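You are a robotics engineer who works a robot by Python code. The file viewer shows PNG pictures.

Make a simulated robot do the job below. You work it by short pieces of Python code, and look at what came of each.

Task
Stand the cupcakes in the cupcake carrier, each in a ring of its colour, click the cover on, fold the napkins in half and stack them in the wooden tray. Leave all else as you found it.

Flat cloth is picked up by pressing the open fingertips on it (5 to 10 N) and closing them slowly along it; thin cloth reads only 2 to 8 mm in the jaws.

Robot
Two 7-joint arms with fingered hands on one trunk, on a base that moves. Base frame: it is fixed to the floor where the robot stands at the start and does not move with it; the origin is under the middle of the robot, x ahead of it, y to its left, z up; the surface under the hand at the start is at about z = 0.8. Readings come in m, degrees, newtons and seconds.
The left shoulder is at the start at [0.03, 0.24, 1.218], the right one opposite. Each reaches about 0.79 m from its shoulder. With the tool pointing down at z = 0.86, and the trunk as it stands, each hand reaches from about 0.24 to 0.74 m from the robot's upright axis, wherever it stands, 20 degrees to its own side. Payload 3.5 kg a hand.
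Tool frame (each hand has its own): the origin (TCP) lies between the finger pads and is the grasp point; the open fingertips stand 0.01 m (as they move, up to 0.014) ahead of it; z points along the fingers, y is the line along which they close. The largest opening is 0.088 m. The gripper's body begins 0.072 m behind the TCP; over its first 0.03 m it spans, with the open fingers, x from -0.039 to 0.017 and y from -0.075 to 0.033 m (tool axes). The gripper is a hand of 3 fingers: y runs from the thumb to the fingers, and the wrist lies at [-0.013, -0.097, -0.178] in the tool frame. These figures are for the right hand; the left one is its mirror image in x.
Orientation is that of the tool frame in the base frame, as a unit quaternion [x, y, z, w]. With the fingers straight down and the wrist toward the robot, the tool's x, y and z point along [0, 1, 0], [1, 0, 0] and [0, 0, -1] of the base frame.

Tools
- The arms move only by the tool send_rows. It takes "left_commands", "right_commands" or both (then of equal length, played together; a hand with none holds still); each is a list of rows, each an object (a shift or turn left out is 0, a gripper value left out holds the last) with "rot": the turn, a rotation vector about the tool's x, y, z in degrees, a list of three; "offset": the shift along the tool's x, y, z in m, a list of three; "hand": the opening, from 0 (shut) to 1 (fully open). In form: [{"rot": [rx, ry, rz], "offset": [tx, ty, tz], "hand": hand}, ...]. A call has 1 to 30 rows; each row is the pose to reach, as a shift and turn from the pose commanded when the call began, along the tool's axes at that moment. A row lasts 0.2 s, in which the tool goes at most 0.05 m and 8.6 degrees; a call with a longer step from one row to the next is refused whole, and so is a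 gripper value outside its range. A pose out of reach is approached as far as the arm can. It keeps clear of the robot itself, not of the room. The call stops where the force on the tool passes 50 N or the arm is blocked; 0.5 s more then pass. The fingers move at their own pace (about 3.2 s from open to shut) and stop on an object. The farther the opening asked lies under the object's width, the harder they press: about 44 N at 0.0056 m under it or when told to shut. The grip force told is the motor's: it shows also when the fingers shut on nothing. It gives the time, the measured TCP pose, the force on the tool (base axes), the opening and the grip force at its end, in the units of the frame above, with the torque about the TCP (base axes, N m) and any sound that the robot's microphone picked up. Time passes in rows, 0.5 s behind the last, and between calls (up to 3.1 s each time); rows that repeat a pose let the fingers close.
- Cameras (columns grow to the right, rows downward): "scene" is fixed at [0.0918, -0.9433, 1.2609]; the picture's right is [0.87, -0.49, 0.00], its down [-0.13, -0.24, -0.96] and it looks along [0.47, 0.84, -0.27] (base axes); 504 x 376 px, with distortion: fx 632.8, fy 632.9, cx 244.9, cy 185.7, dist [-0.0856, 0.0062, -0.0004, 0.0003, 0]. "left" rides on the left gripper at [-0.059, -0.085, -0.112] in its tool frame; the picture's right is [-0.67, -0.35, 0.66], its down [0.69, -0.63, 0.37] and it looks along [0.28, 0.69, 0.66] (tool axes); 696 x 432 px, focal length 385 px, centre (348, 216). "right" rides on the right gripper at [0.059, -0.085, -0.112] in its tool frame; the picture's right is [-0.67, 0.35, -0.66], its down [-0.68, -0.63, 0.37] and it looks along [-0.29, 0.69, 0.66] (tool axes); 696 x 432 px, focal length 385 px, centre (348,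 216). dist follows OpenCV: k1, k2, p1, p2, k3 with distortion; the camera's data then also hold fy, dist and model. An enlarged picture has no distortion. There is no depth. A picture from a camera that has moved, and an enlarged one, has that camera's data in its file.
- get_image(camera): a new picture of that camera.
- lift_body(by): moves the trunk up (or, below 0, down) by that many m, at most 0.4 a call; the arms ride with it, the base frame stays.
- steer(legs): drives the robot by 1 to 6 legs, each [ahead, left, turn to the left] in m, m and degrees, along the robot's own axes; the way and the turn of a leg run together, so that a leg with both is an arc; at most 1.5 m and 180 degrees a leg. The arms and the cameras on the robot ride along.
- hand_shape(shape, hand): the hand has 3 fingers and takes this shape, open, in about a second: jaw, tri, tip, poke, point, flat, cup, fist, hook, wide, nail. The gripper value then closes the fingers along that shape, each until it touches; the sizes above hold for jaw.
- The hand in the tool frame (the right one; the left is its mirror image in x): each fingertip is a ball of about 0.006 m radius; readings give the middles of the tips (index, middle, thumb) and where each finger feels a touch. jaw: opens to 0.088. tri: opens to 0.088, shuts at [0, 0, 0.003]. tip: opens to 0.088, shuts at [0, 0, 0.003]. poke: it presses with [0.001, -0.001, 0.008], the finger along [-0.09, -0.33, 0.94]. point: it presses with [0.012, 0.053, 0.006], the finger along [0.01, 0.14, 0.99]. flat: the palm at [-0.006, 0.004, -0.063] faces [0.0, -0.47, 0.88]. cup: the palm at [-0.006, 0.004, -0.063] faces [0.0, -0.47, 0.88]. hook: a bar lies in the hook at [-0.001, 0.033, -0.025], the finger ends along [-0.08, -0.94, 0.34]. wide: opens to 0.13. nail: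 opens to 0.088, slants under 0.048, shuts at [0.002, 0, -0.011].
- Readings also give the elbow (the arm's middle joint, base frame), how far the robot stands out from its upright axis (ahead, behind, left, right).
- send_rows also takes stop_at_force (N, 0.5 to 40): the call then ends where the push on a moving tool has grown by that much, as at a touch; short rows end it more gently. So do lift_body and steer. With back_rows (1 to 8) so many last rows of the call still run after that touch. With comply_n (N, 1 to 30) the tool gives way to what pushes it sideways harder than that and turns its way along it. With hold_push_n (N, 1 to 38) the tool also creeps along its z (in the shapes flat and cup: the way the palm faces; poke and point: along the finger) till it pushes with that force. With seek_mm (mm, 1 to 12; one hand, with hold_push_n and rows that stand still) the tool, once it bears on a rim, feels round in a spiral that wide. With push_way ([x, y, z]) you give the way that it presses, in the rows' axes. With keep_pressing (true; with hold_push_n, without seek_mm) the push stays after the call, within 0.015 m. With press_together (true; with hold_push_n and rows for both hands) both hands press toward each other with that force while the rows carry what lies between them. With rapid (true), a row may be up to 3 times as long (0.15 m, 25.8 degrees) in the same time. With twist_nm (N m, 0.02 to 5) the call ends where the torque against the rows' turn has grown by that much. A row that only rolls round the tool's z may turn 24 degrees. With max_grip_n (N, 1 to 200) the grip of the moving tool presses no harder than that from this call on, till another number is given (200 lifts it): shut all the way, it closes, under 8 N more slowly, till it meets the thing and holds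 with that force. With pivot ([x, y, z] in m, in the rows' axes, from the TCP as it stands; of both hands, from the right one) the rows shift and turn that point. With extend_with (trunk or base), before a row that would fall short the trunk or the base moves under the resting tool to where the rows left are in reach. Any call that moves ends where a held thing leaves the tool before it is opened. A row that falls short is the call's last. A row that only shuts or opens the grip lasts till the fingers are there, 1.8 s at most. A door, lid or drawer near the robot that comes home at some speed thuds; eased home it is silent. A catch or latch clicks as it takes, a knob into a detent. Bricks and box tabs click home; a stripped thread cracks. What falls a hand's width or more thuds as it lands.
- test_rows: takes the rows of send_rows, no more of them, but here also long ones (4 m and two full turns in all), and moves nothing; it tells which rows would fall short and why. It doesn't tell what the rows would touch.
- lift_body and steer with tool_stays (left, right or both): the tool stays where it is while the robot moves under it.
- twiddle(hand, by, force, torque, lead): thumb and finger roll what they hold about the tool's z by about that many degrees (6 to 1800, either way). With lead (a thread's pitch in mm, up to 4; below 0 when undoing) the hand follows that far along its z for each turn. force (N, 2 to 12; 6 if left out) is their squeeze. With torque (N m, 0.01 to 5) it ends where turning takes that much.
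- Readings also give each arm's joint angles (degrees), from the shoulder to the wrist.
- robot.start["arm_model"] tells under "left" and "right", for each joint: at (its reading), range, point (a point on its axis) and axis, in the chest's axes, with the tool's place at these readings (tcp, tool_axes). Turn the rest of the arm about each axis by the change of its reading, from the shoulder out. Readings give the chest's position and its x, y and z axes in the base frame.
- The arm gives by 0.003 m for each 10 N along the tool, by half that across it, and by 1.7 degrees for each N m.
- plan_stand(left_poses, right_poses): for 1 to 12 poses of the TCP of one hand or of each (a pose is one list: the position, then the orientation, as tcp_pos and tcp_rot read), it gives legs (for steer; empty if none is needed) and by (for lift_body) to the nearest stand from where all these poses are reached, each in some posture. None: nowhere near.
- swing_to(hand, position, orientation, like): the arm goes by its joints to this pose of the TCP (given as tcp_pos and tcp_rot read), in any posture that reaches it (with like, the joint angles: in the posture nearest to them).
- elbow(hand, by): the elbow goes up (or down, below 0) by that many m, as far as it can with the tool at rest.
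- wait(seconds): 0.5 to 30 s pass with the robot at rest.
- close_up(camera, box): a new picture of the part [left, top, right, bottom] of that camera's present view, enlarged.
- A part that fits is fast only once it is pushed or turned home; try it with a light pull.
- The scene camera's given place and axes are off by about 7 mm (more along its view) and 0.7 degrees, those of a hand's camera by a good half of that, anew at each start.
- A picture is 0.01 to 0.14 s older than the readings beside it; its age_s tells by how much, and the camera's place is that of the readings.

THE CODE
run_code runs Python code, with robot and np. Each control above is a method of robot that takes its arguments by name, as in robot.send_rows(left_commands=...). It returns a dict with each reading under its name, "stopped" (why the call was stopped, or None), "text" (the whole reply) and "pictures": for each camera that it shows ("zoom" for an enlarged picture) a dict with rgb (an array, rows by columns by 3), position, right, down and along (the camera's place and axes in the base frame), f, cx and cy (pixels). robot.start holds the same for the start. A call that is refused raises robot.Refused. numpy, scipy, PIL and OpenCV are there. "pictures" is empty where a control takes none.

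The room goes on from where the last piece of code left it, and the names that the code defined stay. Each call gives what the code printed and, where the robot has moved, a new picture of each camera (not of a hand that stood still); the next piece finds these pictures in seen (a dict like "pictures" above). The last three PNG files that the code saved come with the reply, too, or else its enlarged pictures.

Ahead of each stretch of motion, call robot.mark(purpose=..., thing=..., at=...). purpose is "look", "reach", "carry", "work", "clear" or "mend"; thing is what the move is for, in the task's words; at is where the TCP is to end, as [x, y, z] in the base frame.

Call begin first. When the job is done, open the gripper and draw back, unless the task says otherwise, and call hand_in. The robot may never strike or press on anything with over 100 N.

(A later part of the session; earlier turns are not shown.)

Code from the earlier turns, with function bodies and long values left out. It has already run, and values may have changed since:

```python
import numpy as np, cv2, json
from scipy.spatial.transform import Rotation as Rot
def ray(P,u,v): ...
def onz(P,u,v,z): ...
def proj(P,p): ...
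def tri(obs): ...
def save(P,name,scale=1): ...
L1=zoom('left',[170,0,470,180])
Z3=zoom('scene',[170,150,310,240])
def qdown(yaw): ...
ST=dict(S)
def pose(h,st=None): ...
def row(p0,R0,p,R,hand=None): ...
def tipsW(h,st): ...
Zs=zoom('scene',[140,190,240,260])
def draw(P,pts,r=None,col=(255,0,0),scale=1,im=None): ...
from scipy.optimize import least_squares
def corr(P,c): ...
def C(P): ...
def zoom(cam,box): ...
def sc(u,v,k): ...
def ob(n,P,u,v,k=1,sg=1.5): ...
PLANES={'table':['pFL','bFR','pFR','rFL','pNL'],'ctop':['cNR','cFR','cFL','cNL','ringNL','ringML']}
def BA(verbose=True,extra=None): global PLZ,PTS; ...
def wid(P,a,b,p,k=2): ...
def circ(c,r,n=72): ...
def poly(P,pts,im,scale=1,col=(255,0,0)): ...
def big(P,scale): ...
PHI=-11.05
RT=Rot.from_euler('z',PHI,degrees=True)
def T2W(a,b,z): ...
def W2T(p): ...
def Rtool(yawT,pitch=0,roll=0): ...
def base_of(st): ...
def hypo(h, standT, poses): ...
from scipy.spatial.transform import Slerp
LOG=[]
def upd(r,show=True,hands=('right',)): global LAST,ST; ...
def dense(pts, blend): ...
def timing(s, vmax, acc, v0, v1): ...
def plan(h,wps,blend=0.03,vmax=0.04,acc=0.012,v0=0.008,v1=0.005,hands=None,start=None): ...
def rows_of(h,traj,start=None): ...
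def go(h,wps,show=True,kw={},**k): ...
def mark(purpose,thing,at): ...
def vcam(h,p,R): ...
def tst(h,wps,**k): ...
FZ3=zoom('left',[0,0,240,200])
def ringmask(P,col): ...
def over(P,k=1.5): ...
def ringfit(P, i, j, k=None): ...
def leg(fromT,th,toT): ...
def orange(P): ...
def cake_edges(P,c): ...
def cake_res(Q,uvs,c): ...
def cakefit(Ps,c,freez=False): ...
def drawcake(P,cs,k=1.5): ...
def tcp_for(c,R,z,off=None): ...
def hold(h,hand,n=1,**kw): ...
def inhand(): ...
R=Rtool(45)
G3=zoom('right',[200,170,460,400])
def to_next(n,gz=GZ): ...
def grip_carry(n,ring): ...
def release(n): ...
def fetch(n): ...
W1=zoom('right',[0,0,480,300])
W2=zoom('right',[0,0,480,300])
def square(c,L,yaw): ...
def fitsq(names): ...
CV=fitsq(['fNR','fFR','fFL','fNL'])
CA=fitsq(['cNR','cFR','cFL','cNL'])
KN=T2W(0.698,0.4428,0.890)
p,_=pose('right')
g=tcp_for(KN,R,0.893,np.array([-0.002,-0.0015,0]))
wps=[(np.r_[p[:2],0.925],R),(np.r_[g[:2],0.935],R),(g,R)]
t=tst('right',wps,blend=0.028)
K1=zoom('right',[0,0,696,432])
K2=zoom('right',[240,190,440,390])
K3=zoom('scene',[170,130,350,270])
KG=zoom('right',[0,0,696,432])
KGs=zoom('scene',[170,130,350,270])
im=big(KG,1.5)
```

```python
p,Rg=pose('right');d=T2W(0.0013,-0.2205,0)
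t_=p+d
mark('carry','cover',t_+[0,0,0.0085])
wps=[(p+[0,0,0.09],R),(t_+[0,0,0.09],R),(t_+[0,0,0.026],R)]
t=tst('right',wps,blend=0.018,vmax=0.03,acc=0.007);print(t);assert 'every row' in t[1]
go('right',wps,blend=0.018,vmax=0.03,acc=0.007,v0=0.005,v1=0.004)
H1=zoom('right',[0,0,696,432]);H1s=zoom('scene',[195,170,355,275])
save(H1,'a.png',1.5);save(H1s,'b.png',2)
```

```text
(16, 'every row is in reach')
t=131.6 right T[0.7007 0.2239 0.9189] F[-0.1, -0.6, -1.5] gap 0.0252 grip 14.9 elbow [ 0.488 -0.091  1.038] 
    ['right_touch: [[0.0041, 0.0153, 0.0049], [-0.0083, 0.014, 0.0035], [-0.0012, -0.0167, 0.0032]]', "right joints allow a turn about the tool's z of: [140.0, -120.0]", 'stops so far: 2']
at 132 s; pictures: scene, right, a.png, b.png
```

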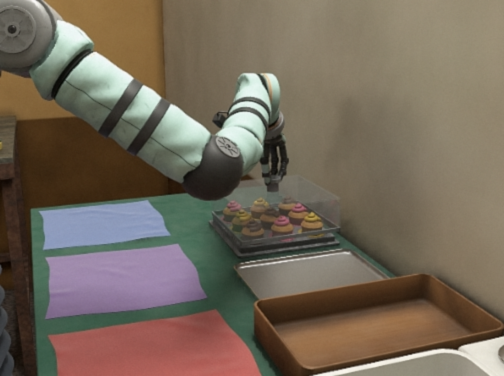

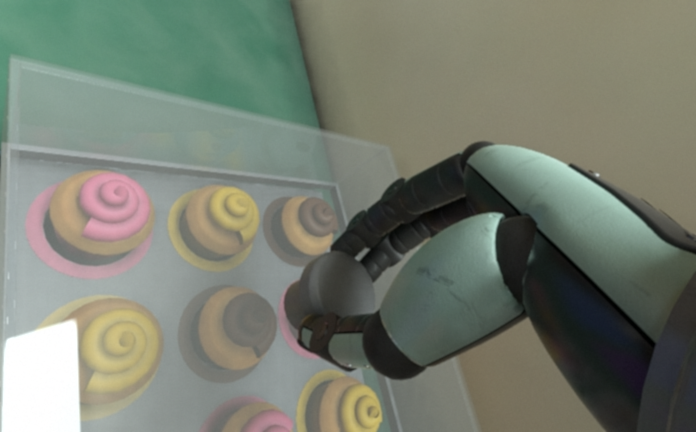

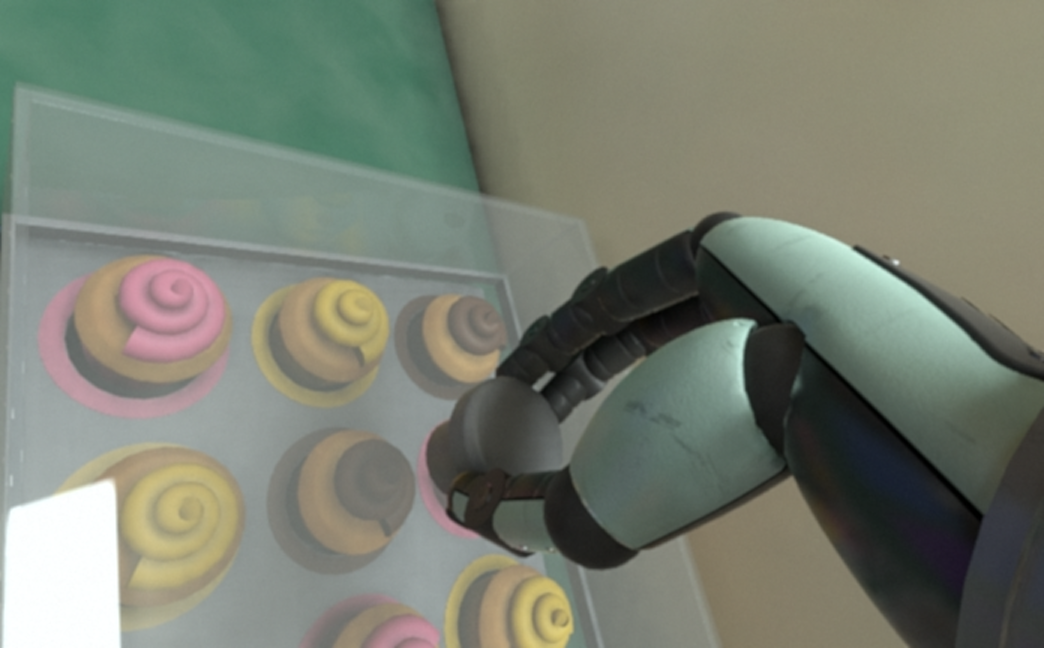

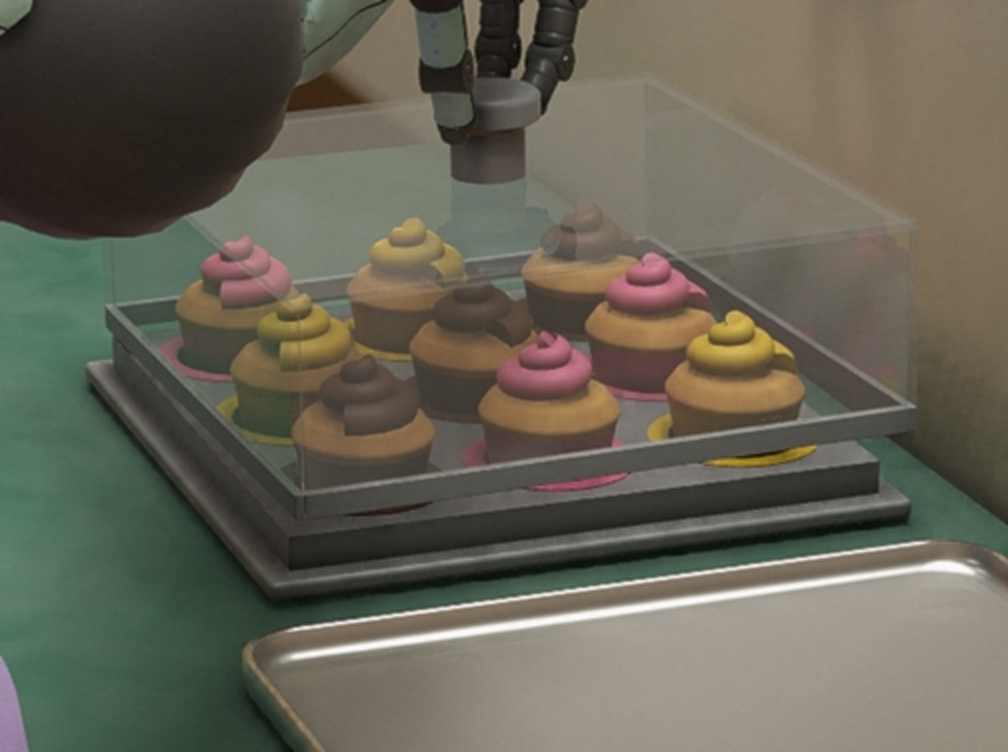

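```python
Ha=zoom('scene',[205,205,275,260]);Hb=zoom('scene',[295,195,355,252]);Hc=zoom('right',[0,30,200,170]);Hd=zoom('right',[280,120,420,220])
save(Ha,'a.png',2);save(Hb,'b.png',2);save(np.hstack([Hc['rgb'],Hd['rgb']]),'c.png')
```

```text
at 132 s; pictures: a.png, b.png, c.png
```

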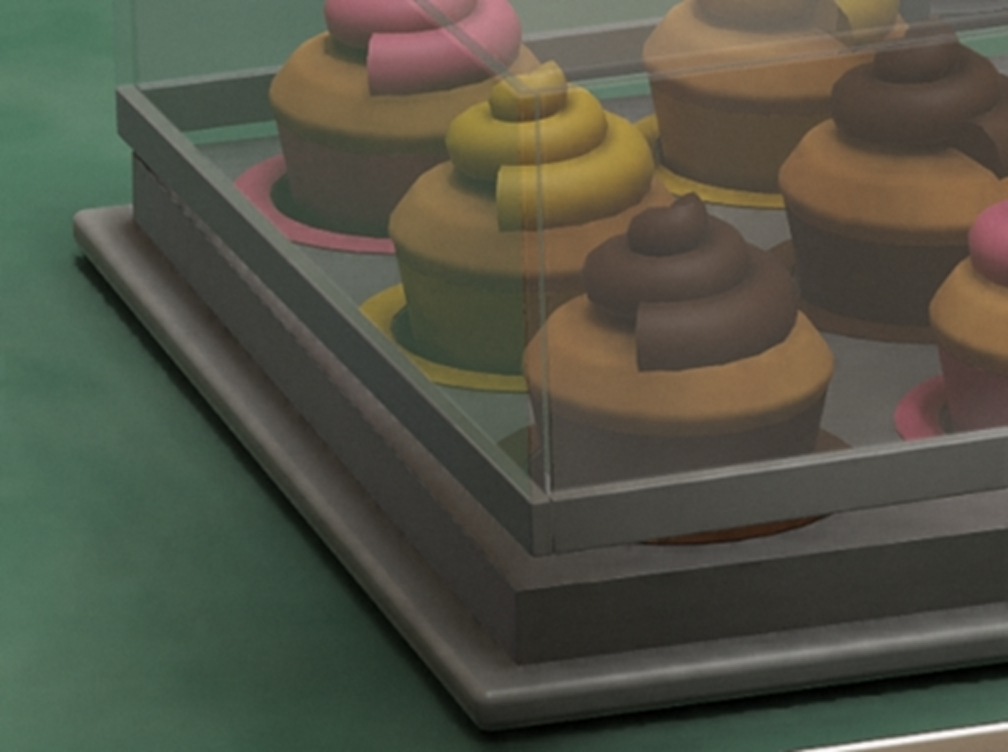

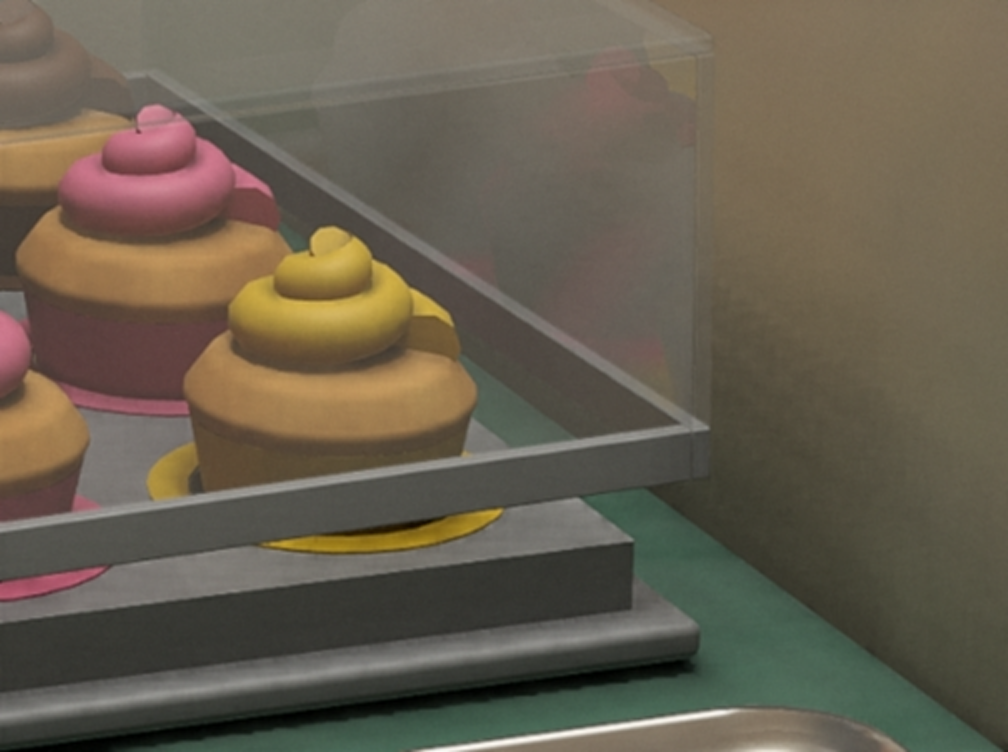

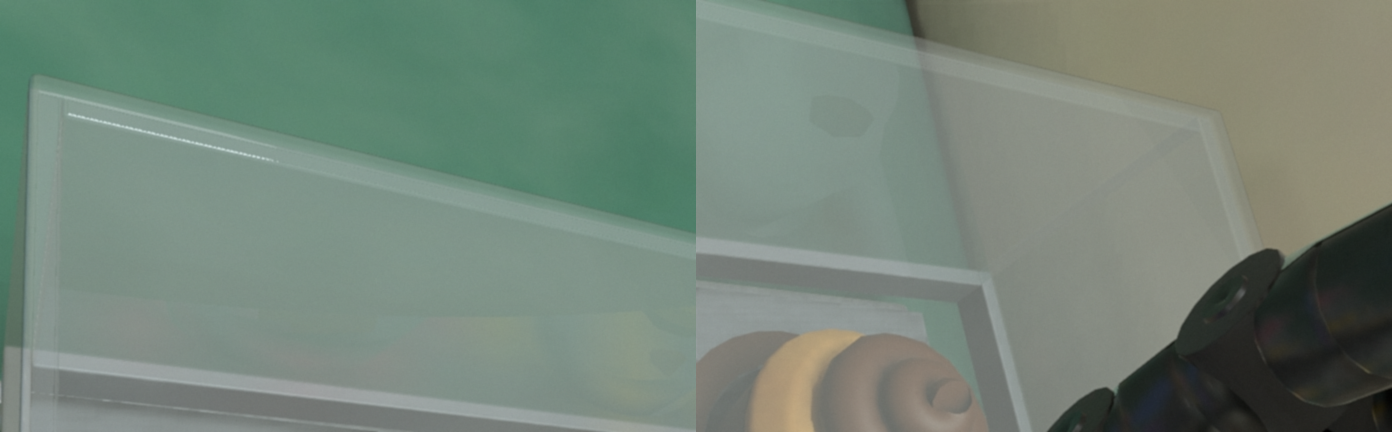

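```python
SG={'NR':(-1,-1),'FR':(1,-1),'FL':(1,1),'NL':(-1,1)}
def fitcover(cov,pl,verbose=True):
    # cov: (P,corner,level,u,v,k); level 0 bottom, 1 frame top, 2 top. pl: plate corners
    def f(x):
        c=x[:3];Rr=RT*Rot.from_rotvec(x[3:6]);L,hf,ht=x[6:9];pc=x[9:12];py=x[12];pL=x[13];r=[]
        for P,n,lv,u,v,k in cov:
            q=c+Rr.apply([SG[n][0]*L/2,SG[n][1]*L/2,(0,hf,ht)[lv]]);Q=C(P)
            r+=list((proj(Q,q)-sc(u,v,k))*((q-Q['position'])@Q['along'])/Q['f']/0.0004)
        for P,n,u,v,k in pl:
            q=pc+(RT*Rot.from_euler('z',py)).apply([SG[n][0]*pL/2,SG[n][1]*pL/2,0]);Q=C(P)
            r+=list((proj(Q,q)-sc(u,v,k))*((q-Q['position'])@Q['along'])/Q['f']/0.0004)
        r+=[(L-0.201)/0.001,(hf-0.008)/0.0005,(ht-0.0665)/0.001,(pL-0.1922)/0.0007,(pc[2]-0.8193)/0.0007]+list((pc[:2]-CA[0][:2])/0.002)
        return np.array(r)
    s=least_squares(f,np.r_[T2W(0.7,0.222,0.826),0,0,0,0.201,0.008,0.0665,CA[0],0,0.1922],x_scale=0.002);x=s.x
    if verbose:
        print('cover',W2T(x[:3]),'rot deg',np.degrees(x[3:6]),'dims',x[6:9]);print('plate',W2T(x[9:12]),np.degrees(x[12]),x[13]);print(s.fun.round(1))
    return x
cov=[(Ha,'NR',1,532,503,2),(Ha,'NR',0,532,555,2),(Ha,'NL',1,117,86,2),(Ha,'NL',0,117,130,2),(Hb,'FR',1,709,429,2),(Hb,'FR',0,708,476,2),(Hb,'FL',1,152,70,2),(Hb,'FR',2,712,37,2),
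     (Hc,'NL',2,32,74,1),(Hc,'NL',1,4,346,1),(Hd,'FL',2,1217-696,110,1),(Hd,'FL',1,992-696,272,1)]
pl=[(Ha,'NR',515,592,2),(Ha,'NL',133,152,2),(Hb,'FR',633,542,2),(Hd,'FL',922-696,313,1)]
X=fitcover(cov,pl)
print(np.degrees((Rtool(45).inv()*pose('right')[1]).as_rotvec()))
```

```text
cover [0.7033 0.2198 0.8259] rot deg [-1.4609 -0.8737  0.4908] dims [0.2007 0.0075 0.0671]
plate [0.7001 0.2224 0.8187] -0.13642093776456504 0.19208637752140445
[-0.4 -0.1  0.1  0.2 -0.4 -0.7  0.3  0.1 -0.3 -0.4 -0.2  0.2  1.8 -1.2
  0.6  0.1 -0.6 -0.   0.6  0.6 -0.3 -0.2 -1.9  0.1 -0.1 -0.1  0.  -1.1
  0.6  0.1 -0.8  0.4 -0.3 -1.   0.6 -0.2 -0.8 -0.   0.2]
[ 0.      0.     -0.1005]
at 132 s; pictures: none, as the robot has not moved
```

```python
def cover_target(X,zb):
    p,Rc=pose('right');Rcov=RT*Rot.from_rotvec(X[3:6]);Rpl=RT*Rot.from_euler('z',X[12])
    dR=Rpl*Rcov.inv();c=np.r_[X[9:11],zb]
    return c+dR.apply(p-X[:3]),dR*Rc
pt,Rt_=cover_target(X,0.8215);print(W2T(pt))
p0,R0=pose('right');sl=Slerp([0,1],Rot.concatenate([R0,Rt_]))
rows=[row(p0,R0,p0+(pt-p0)*np.array([t,t,t*t]),sl(t)) for t in (0.35,0.7,1.0)]
upd(robot.send_rows(right_commands=rows))
Ha=zoom('scene',[205,205,275,260]);Hb=zoom('scene',[295,195,355,252]);Hc=zoom('right',[0,30,200,170]);Hd=zoom('right',[280,120,420,220])
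save(Ha,'a.png',2);save(Hb,'b.png',2);save(np.hstack([Hc['rgb'],Hd['rgb']]),'c.png')
```

```text
[0.6989 0.2241 0.9146]
t=132.5 right T[0.699  0.224  0.9145] F[-1.7, 0.0, -2.0] gap 0.0244 grip 14.9 elbow [ 0.485 -0.092  1.035] 
    ['right_touch: [[0.0041, 0.0141, 0.0042], [-0.0092, 0.0137, 0.0044], [-0.001, -0.017, 0.0032]]', "right joints allow a turn about the tool's z of: [140.0, -120.0]", 'stops so far: 2']
at 133 s; pictures: scene, right, a.png, b.png, c.png
```

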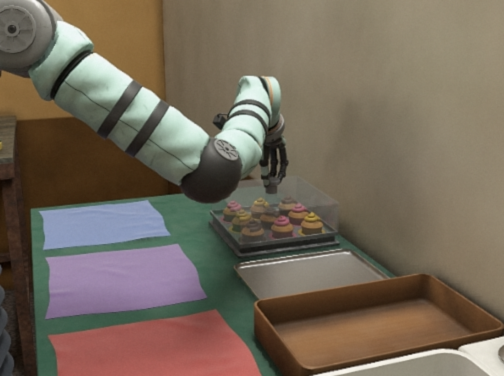

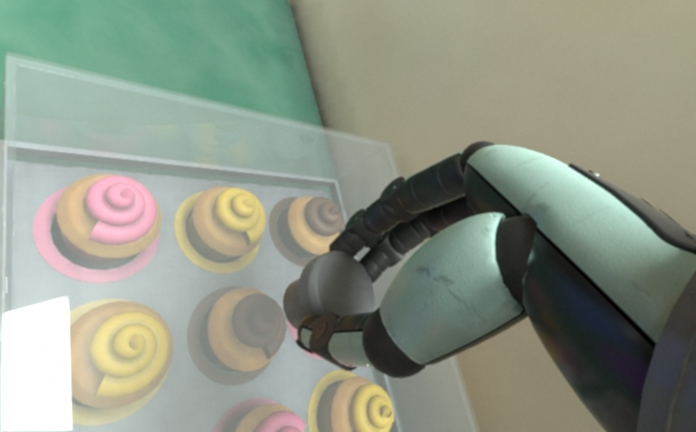

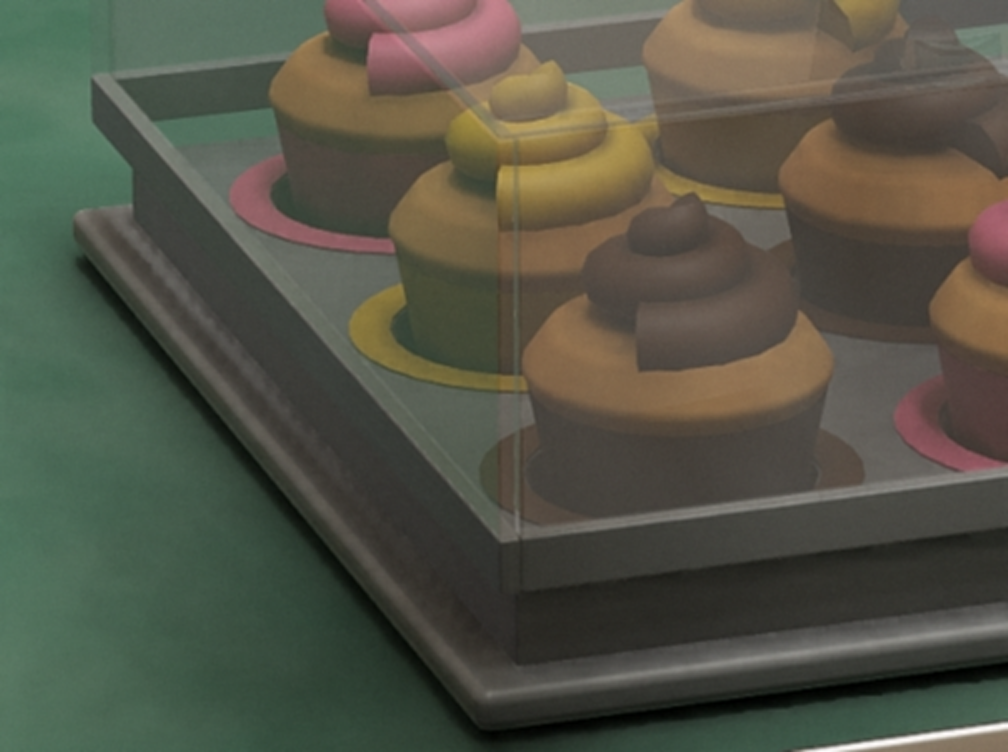

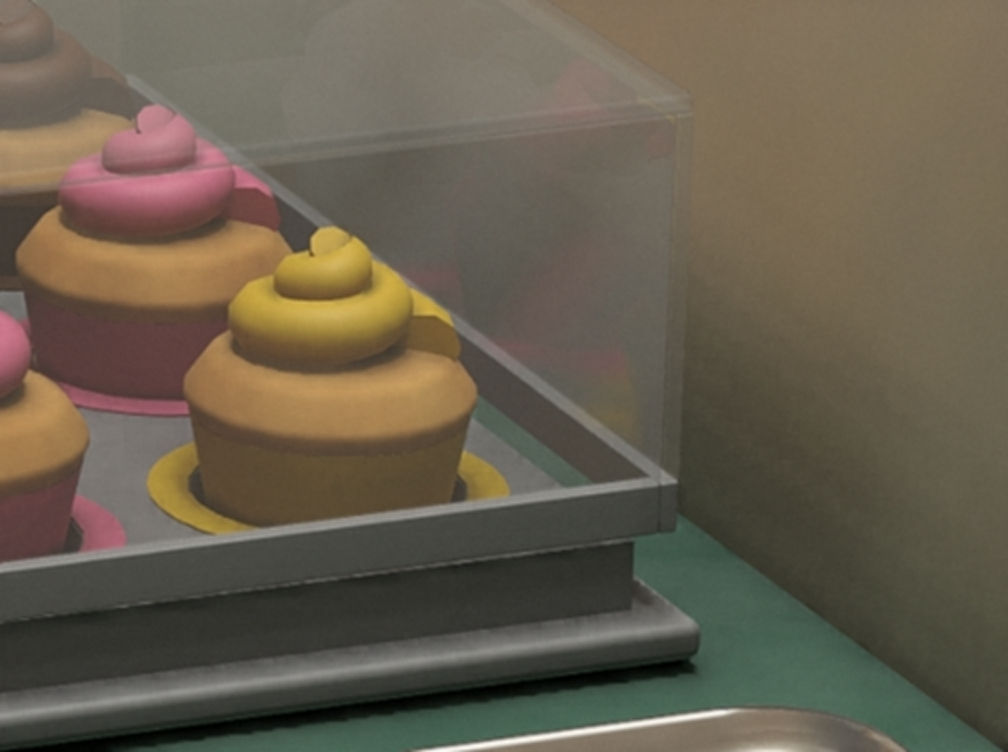

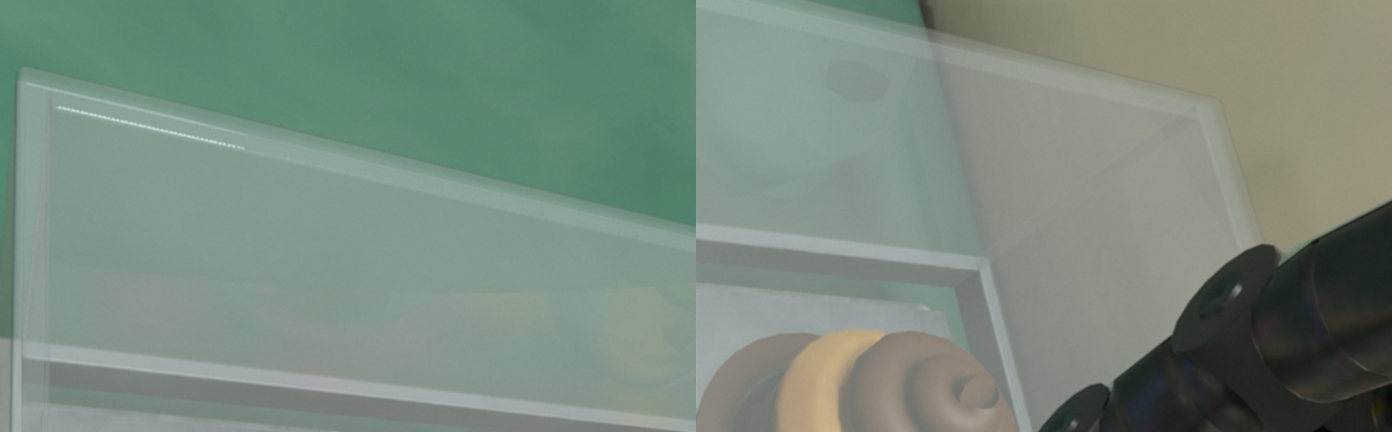

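```python
cov=[(Ha,'NR',1,499,541,2),(Ha,'NR',0,499,593,2),(Ha,'NL',1,92,76,2),(Ha,'NL',0,92,119,2),(Hb,'FR',1,677,483,2),(Hb,'FR',0,675,530,2),(Hb,'FL',1,129,75,2),(Hb,'FR',2,692,98,2),
     (Hc,'NL',2,18,66,1),(Hd,'FL',2,1219-696,98,1),(Hd,'FL',1,990-696,258,1)]
pl=[(Ha,'NR',515,592,2),(Ha,'NL',133,152,2),(Hb,'FR',633,542,2),(Hd,'FL',944-696,312,1)]
X=fitcover(cov,pl)
```

```text
cover [0.6999 0.223  0.8219] rot deg [ 0.6054 -0.0899  0.3862] dims [0.2006 0.0075 0.067 ]
plate [0.7    0.2222 0.8187] -0.10999651423272044 0.19201576278504684
[ 0.2  0.1  0.3  0.1 -0.2 -0.7  0.1  0.4 -0.4 -0.4 -0.5 -0.   1.5 -0.3
  0.3  0.1 -0.4 -0.1 -0.2 -0.  -0.8  0.1 -0.  -0.  -0.1 -1.   0.4  0.1
 -0.5  0.3 -0.4 -0.9  0.5 -0.3 -0.8 -0.1  0.2]
at 133 s; pictures: none, as the robot has not moved
```

```python
X2=X.copy();X2[3]*=0.6
pt,Rt_=cover_target(X2,0.8075);print(W2T(pt))
p0,R0=pose('right');sl=Slerp([0,1],Rot.concatenate([R0,Rt_]))
rows=[row(p0,R0,p0+(pt-p0)*np.array([t,t,s_]),sl(t)) for t,s_ in ((0.6,0.08),(1,0.2),(1,0.4),(1,0.6),(1,0.8),(1,1))]
mark('carry','cover',pt)
r=upd(robot.send_rows(right_commands=rows,stop_at_force=8))
Ha=zoom('scene',[205,205,275,260]);Hb=zoom('scene',[295,195,355,252]);Hc=zoom('right',[0,30,200,170]);Hd=zoom('right',[280,120,420,220])
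save(Ha,'a.png',2);save(Hb,'b.png',2);save(np.hstack([Hc['rgb'],Hd['rgb']]),'c.png')
```

```text
[0.6993 0.2239 0.9001]
t=134.1 right T[0.6991 0.2241 0.9022] F[-1.5, -1.3, 3.5] gap 0.0248 grip 15.5 elbow [ 0.481 -0.09   1.03 ] 
    ['right_touch: [[0.0041, 0.0148, 0.004], [-0.0077, 0.0143, 0.0043], [0.0005, -0.0174, 0.0036]]', "right joints allow a turn about the tool's z of: [140.0, -110.0]", 'stops so far: 2']
at 134 s; pictures: scene, right, a.png, b.png, c.png
```

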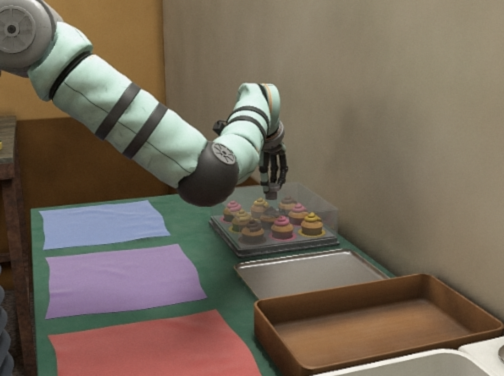

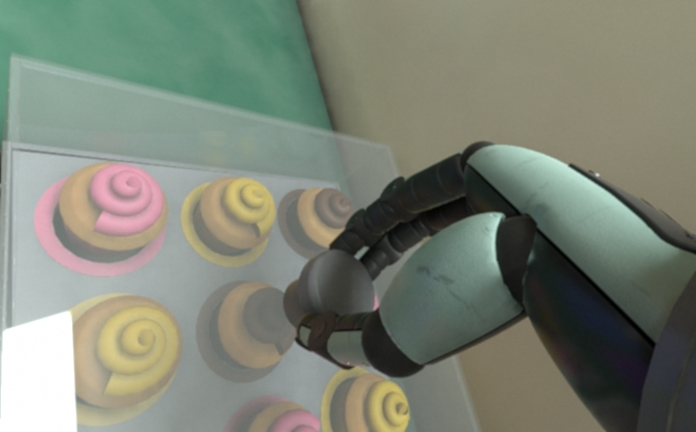

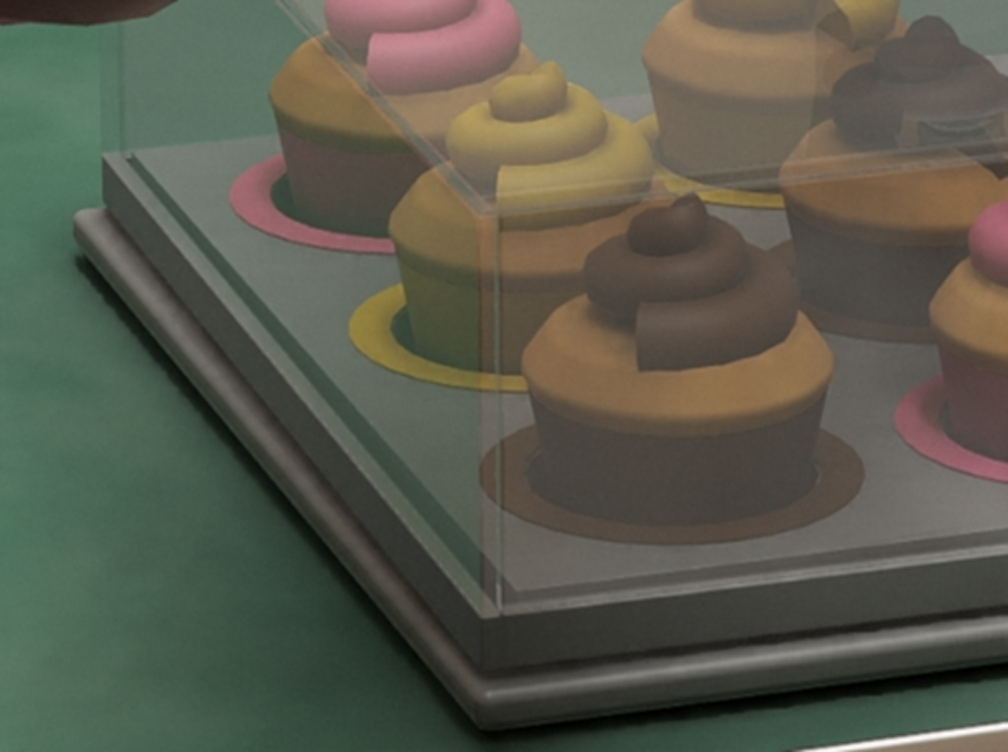

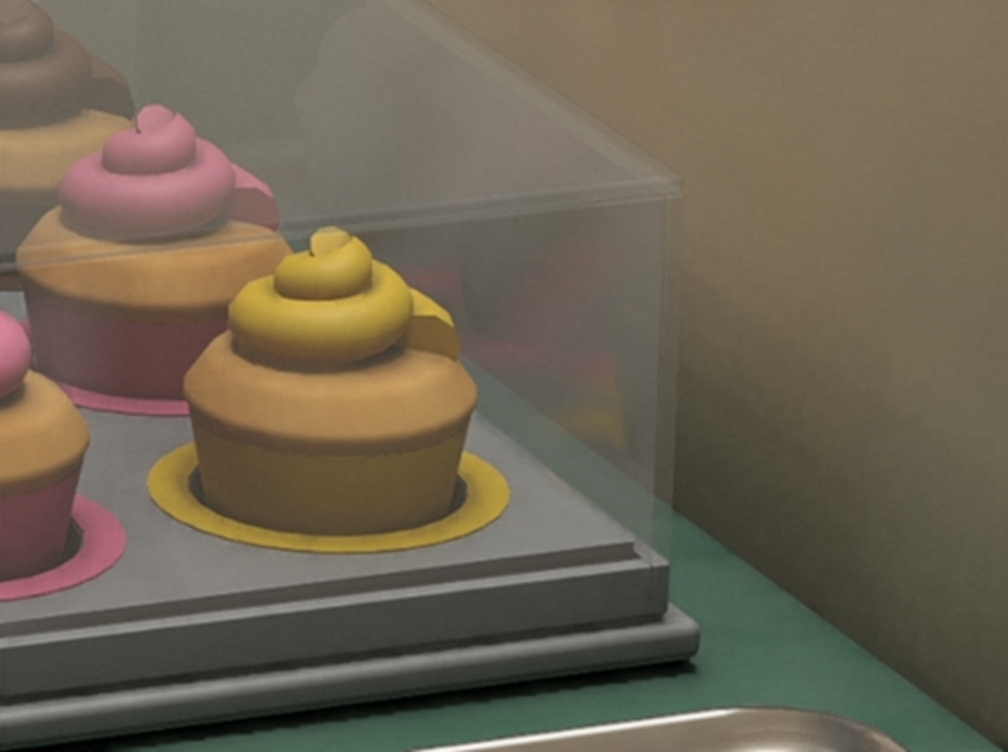

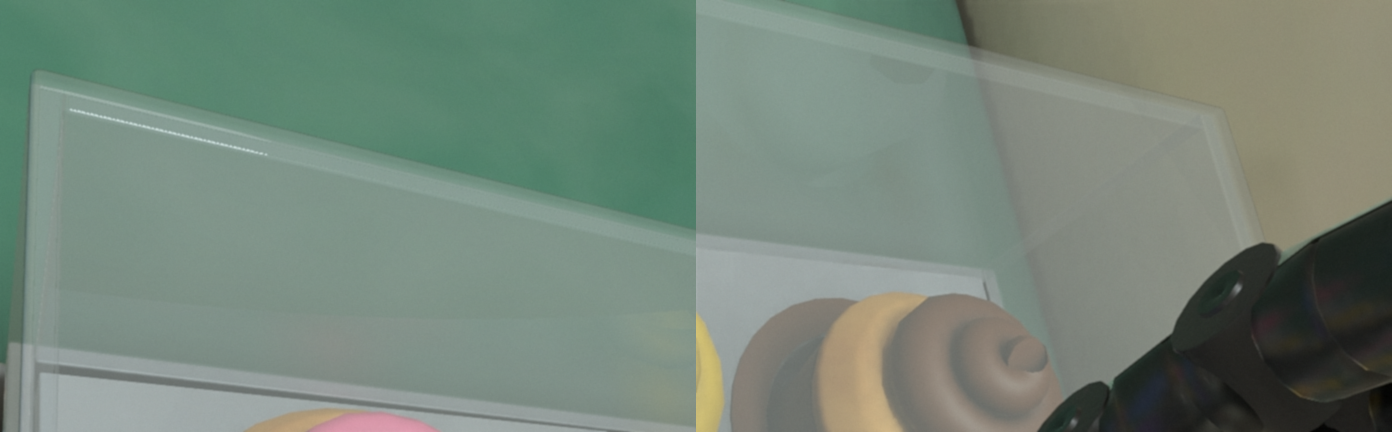

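```python
mark('work','cover',pose('right')[0]-[0,0,0.003])
rows=[{'offset':[0,0,z_],'hand':0.0} for z_ in (0.0005,0.002,0.0035,0.005,0.0065,0.008)]
r=upd(robot.send_rows(right_commands=rows,max_grip_n=35,stop_at_force=28))
print(ST['right_fingertips'])
Ha2=zoom('scene',[205,205,275,260]);Hb2=zoom('scene',[295,195,355,252])
save(Ha2,'a.png',2);save(Hb2,'b.png',2)
```

```text
t=135.5 right T[0.6985 0.2235 0.9014] F[0.4, -2.4, 16.6] gap 0.0204 grip 35.1 elbow [ 0.479 -0.089  1.025] 
    ['right_touch: [[0.006, 0.0157, 0.0042], [-0.0079, 0.0153, 0.0025], [0.001, -0.0154, 0.0031]]', "right joints allow a turn about the tool's z of: [140.0, -110.0]", 'stops so far: 2']
[[0.0072, 0.0169, 0.002], [-0.011, 0.0181, 0.0028], [0.0002, -0.0196, 0.0024]]
at 136 s; pictures: scene, right, a.png, b.png
```

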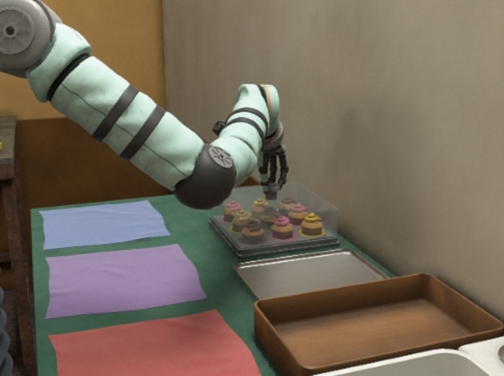

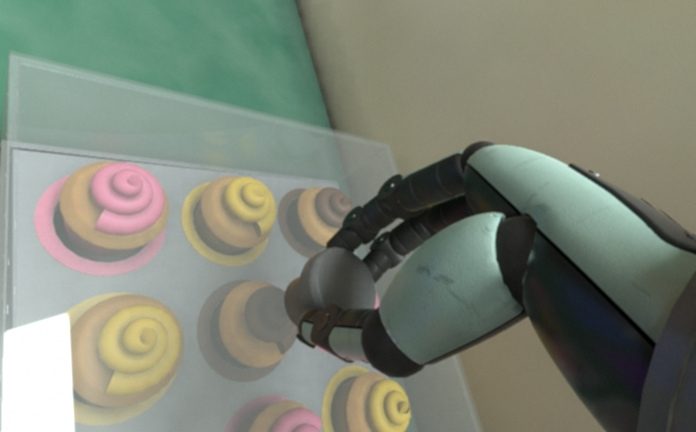

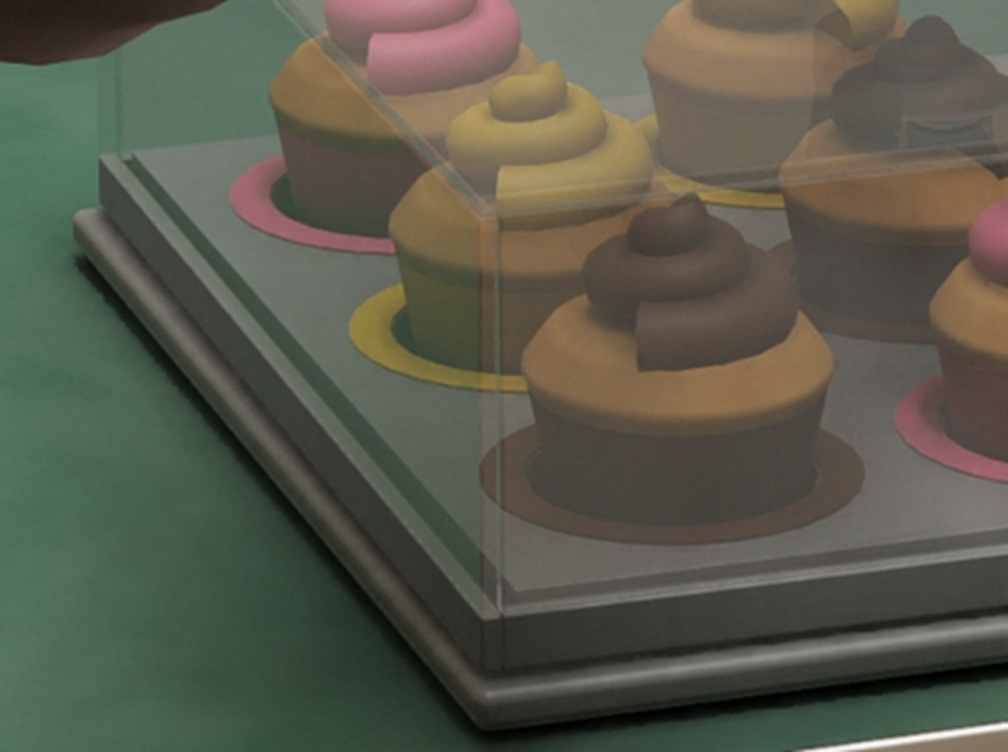

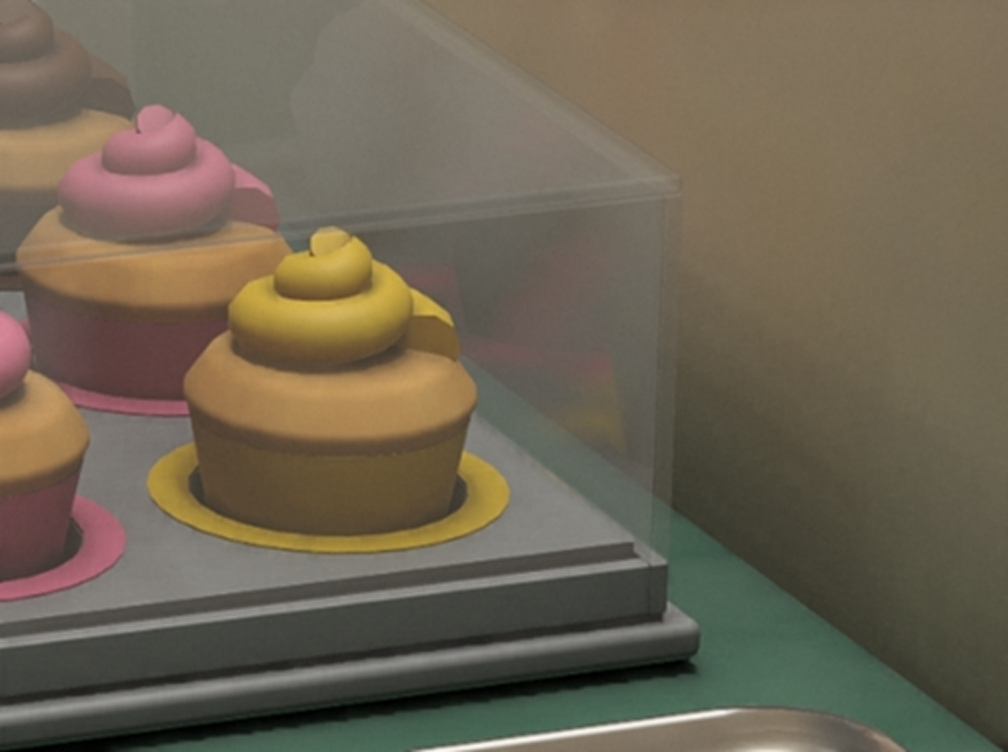

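```python
rows=[{'offset':[0,0,z_]} for z_ in (0.0015,0.003,0.0045,0.006,0.007)]
r=upd(robot.send_rows(right_commands=rows))
print(ST['right_fingertips'])
Ha2=zoom('scene',[205,205,275,260]);Hb2=zoom('scene',[295,195,355,252])
save(Ha2,'a.png',2);save(Hb2,'b.png',2)
```

```text
t=136.9 right T[0.698  0.2239 0.9003] F[0.4, -3.0, 27.4] gap 0.0204 grip 35.1 elbow [ 0.479 -0.088  1.024] 
    ['right_touch: [[0.0054, 0.0152, 0.0041], [-0.0084, 0.0154, 0.0035], [0.0005, -0.0155, 0.0034]]', "right joints allow a turn about the tool's z of: [140.0, -110.0]", 'stops so far: 2']
[[0.0072, 0.0169, 0.002], [-0.011, 0.0181, 0.0028], [0.0002, -0.0196, 0.0024]]
at 137 s; pictures: scene, a.png, b.png
```

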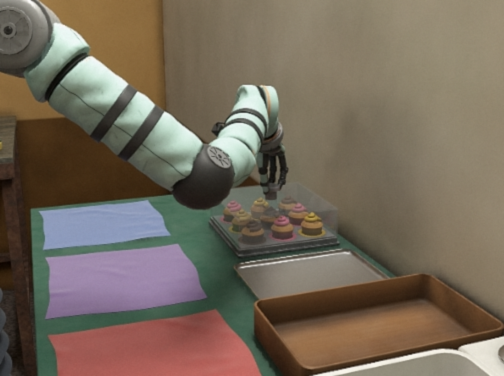

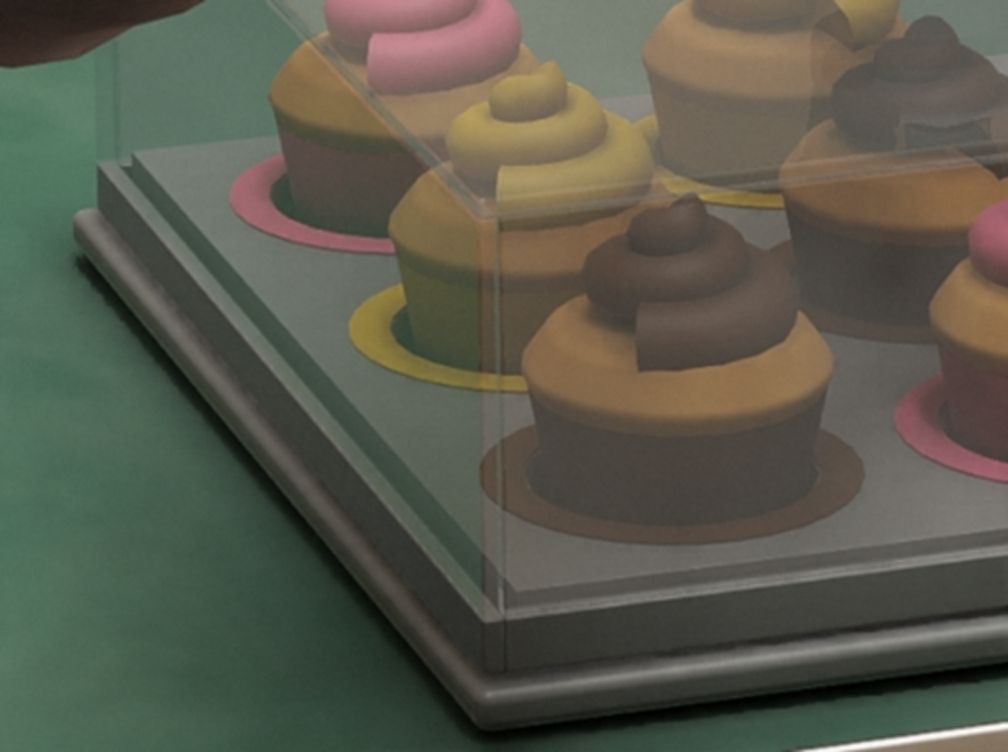

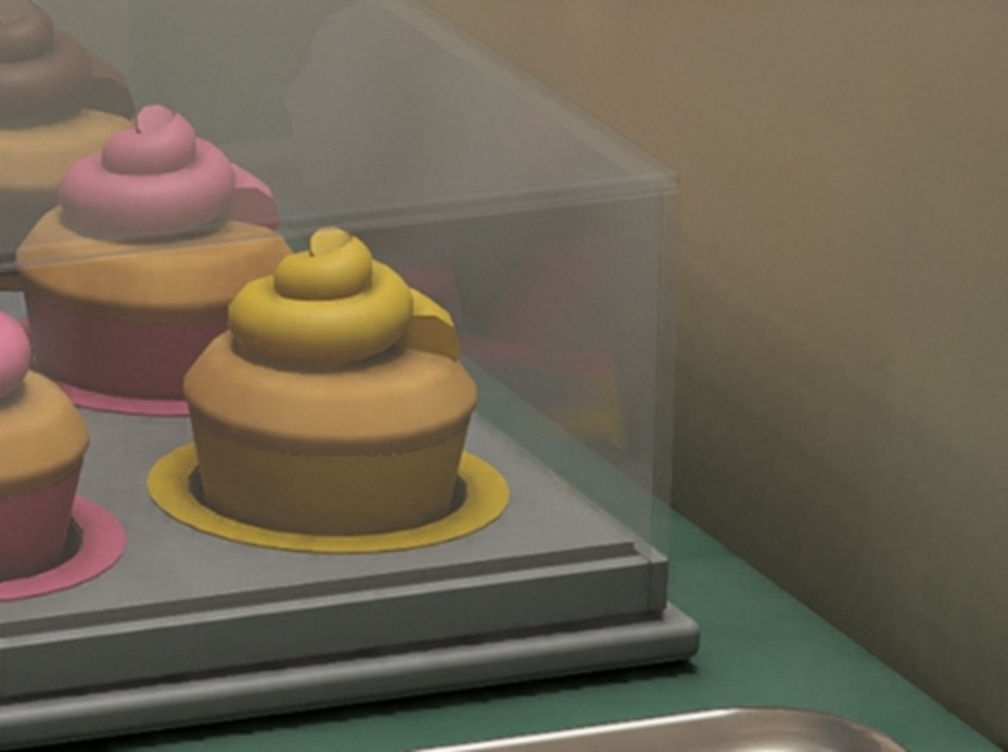

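```python
print(LAST['text'])
for L in LOG[-5:]:
    print(W2T(L['right_tcp_pos']),np.degrees((RT.inv()*Rot.from_quat(L['right_tcp_rot'])*Rtool(45).inv()*RT).as_rotvec()).round(2),W2T(L['right_force']).round(1),W2T(L['right_torque']).round(2))
Hc=zoom('right',[0,30,200,170]);Hd=zoom('right',[280,120,420,220]);save(np.hstack([Hc['rgb'],Hd['rgb']]),'c.png')
```

```text
time: 136.9
left_tcp_pos: [-0.047, 0.4068, 0.9248]
left_tcp_rot: [0.201, 0.98, 0.003, 0.002]
left_force: [0.5, 0.9, 1.6]
left_torque: [-0.16, 0.21, -0.07]
left_finger_gap: 0.0876
left_grip_force: 0.0
left_shape: jaw
left_fingertips: [[-0.0056, 0.0488, 0.0016], [0.0092, 0.0501, 0.0038], [-0.0004, -0.0506, 0.0006]]
left_joint angles: [1.2, 17.8, -10.6, 141.6, 48.5, -122.3, 63.0]
left_elbow: [-0.267, 0.172, 0.928]
right_tcp_pos: [0.728, 0.086, 0.9003]
right_tcp_rot: [0.477, 0.879, 0.012, -0.006]
right_force: [0.4, -3.0, 27.4]
right_torque: [0.14, -0.17, -0.02]
right_finger_gap: 0.0204
right_grip_force: 35.1
right_shape: jaw
right_fingertips: [[0.0072, 0.0169, 0.002], [-0.011, 0.0181, 0.0028], [0.0002, -0.0196, 0.0024]]
right_touch: [[0.0054, 0.0152, 0.0041], [-0.0084, 0.0154, 0.0035], [0.0005, -0.0155, 0.0034]]
right_joint angles: [-7.7, 47.3, 29.9, 94.8, 62.3, -79.7, 39.0]
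right_elbow: [0.453, -0.178, 1.024]
right joints allow a turn about the tool's z of: [140.0, -110.0]
trunk travel left (down, up): [-0.295, 0.16]
robot x, y, heading: [0.0122, 0.0064, 66.7]
stands out: [0.41, 0.26, 0.39, 0.67]
chest position: [0.01, -0.0069, 1.2191]
chest axes: [[0.3911, 0.9179, -0.0677], [-0.92, 0.3918, -0.0022], [0.0245, 0.0632, 0.9977]]
stops so far: 2
[0.7007 0.2239 0.9189] [0.  0.  0.1] [ 0.  -0.6 -1.5] [ 0.05 -0.01  0.09]
[0.699  0.224  0.9145] [ 1.21  0.83 -0.31] [-1.7 -0.3 -2. ] [ 0.06 -0.13 -0.18]
[0.6991 0.2241 0.9022] [ 1.25  0.94 -0.82] [-1.2 -1.6  3.5] [ 0.12  0.04 -0.13]
[0.6985 0.2235 0.9014] [ 1.36  0.54 -0.92] [ 0.9 -2.3 16.6] [ 0.03 -0.05 -0.13]
[0.698  0.2239 0.9003] [ 1.52  0.26 -0.92] [ 1.  -2.9 27.4] [ 0.17 -0.14 -0.02]
at 137 s; pictures: c.png
```

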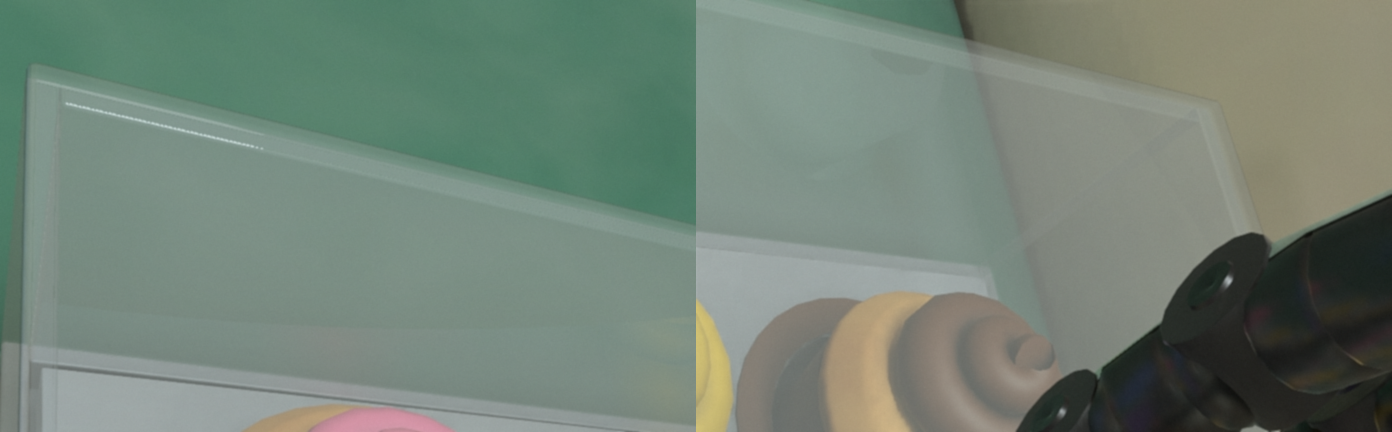

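```python
p0,R0=pose('right');w=R0.inv().apply(T2W(0,0.8,0))
rows=[{'offset':[0,0,0.009*t],'rot':[float(x) for x in w*t]} for t in (0.2,0.4,0.6,0.8,1.0)]
r=upd(robot.send_rows(right_commands=rows))
print(ST['right_fingertips'],ST['right_torque'])
Ha2=zoom('scene',[205,205,275,260]);Hb2=zoom('scene',[295,195,355,252])
save(Ha2,'a.png',2);save(Hb2,'b.png',2)
```

```text
t=138.1 right T[0.6973 0.224  0.8985] F[2.1, -2.8, 39.6] gap 0.0212 grip 35.2 elbow [ 0.478 -0.086  1.024] 
    ['right_touch: [[0.0055, 0.0151, 0.0047], [-0.0099, 0.0167, 0.0031], [-0.001, -0.0159, 0.0023]]', "right joints allow a turn about the tool's z of: [140.0, -100.0]", 'heard: snap', 'stops so far: 2']
[[0.0084, 0.017, 0.0031], [-0.0103, 0.0188, 0.0031], [-0.0012, -0.0175, 0.0023]] [-0.01, -0.27, -0.04]
at 138 s; pictures: scene, a.png, b.png
```

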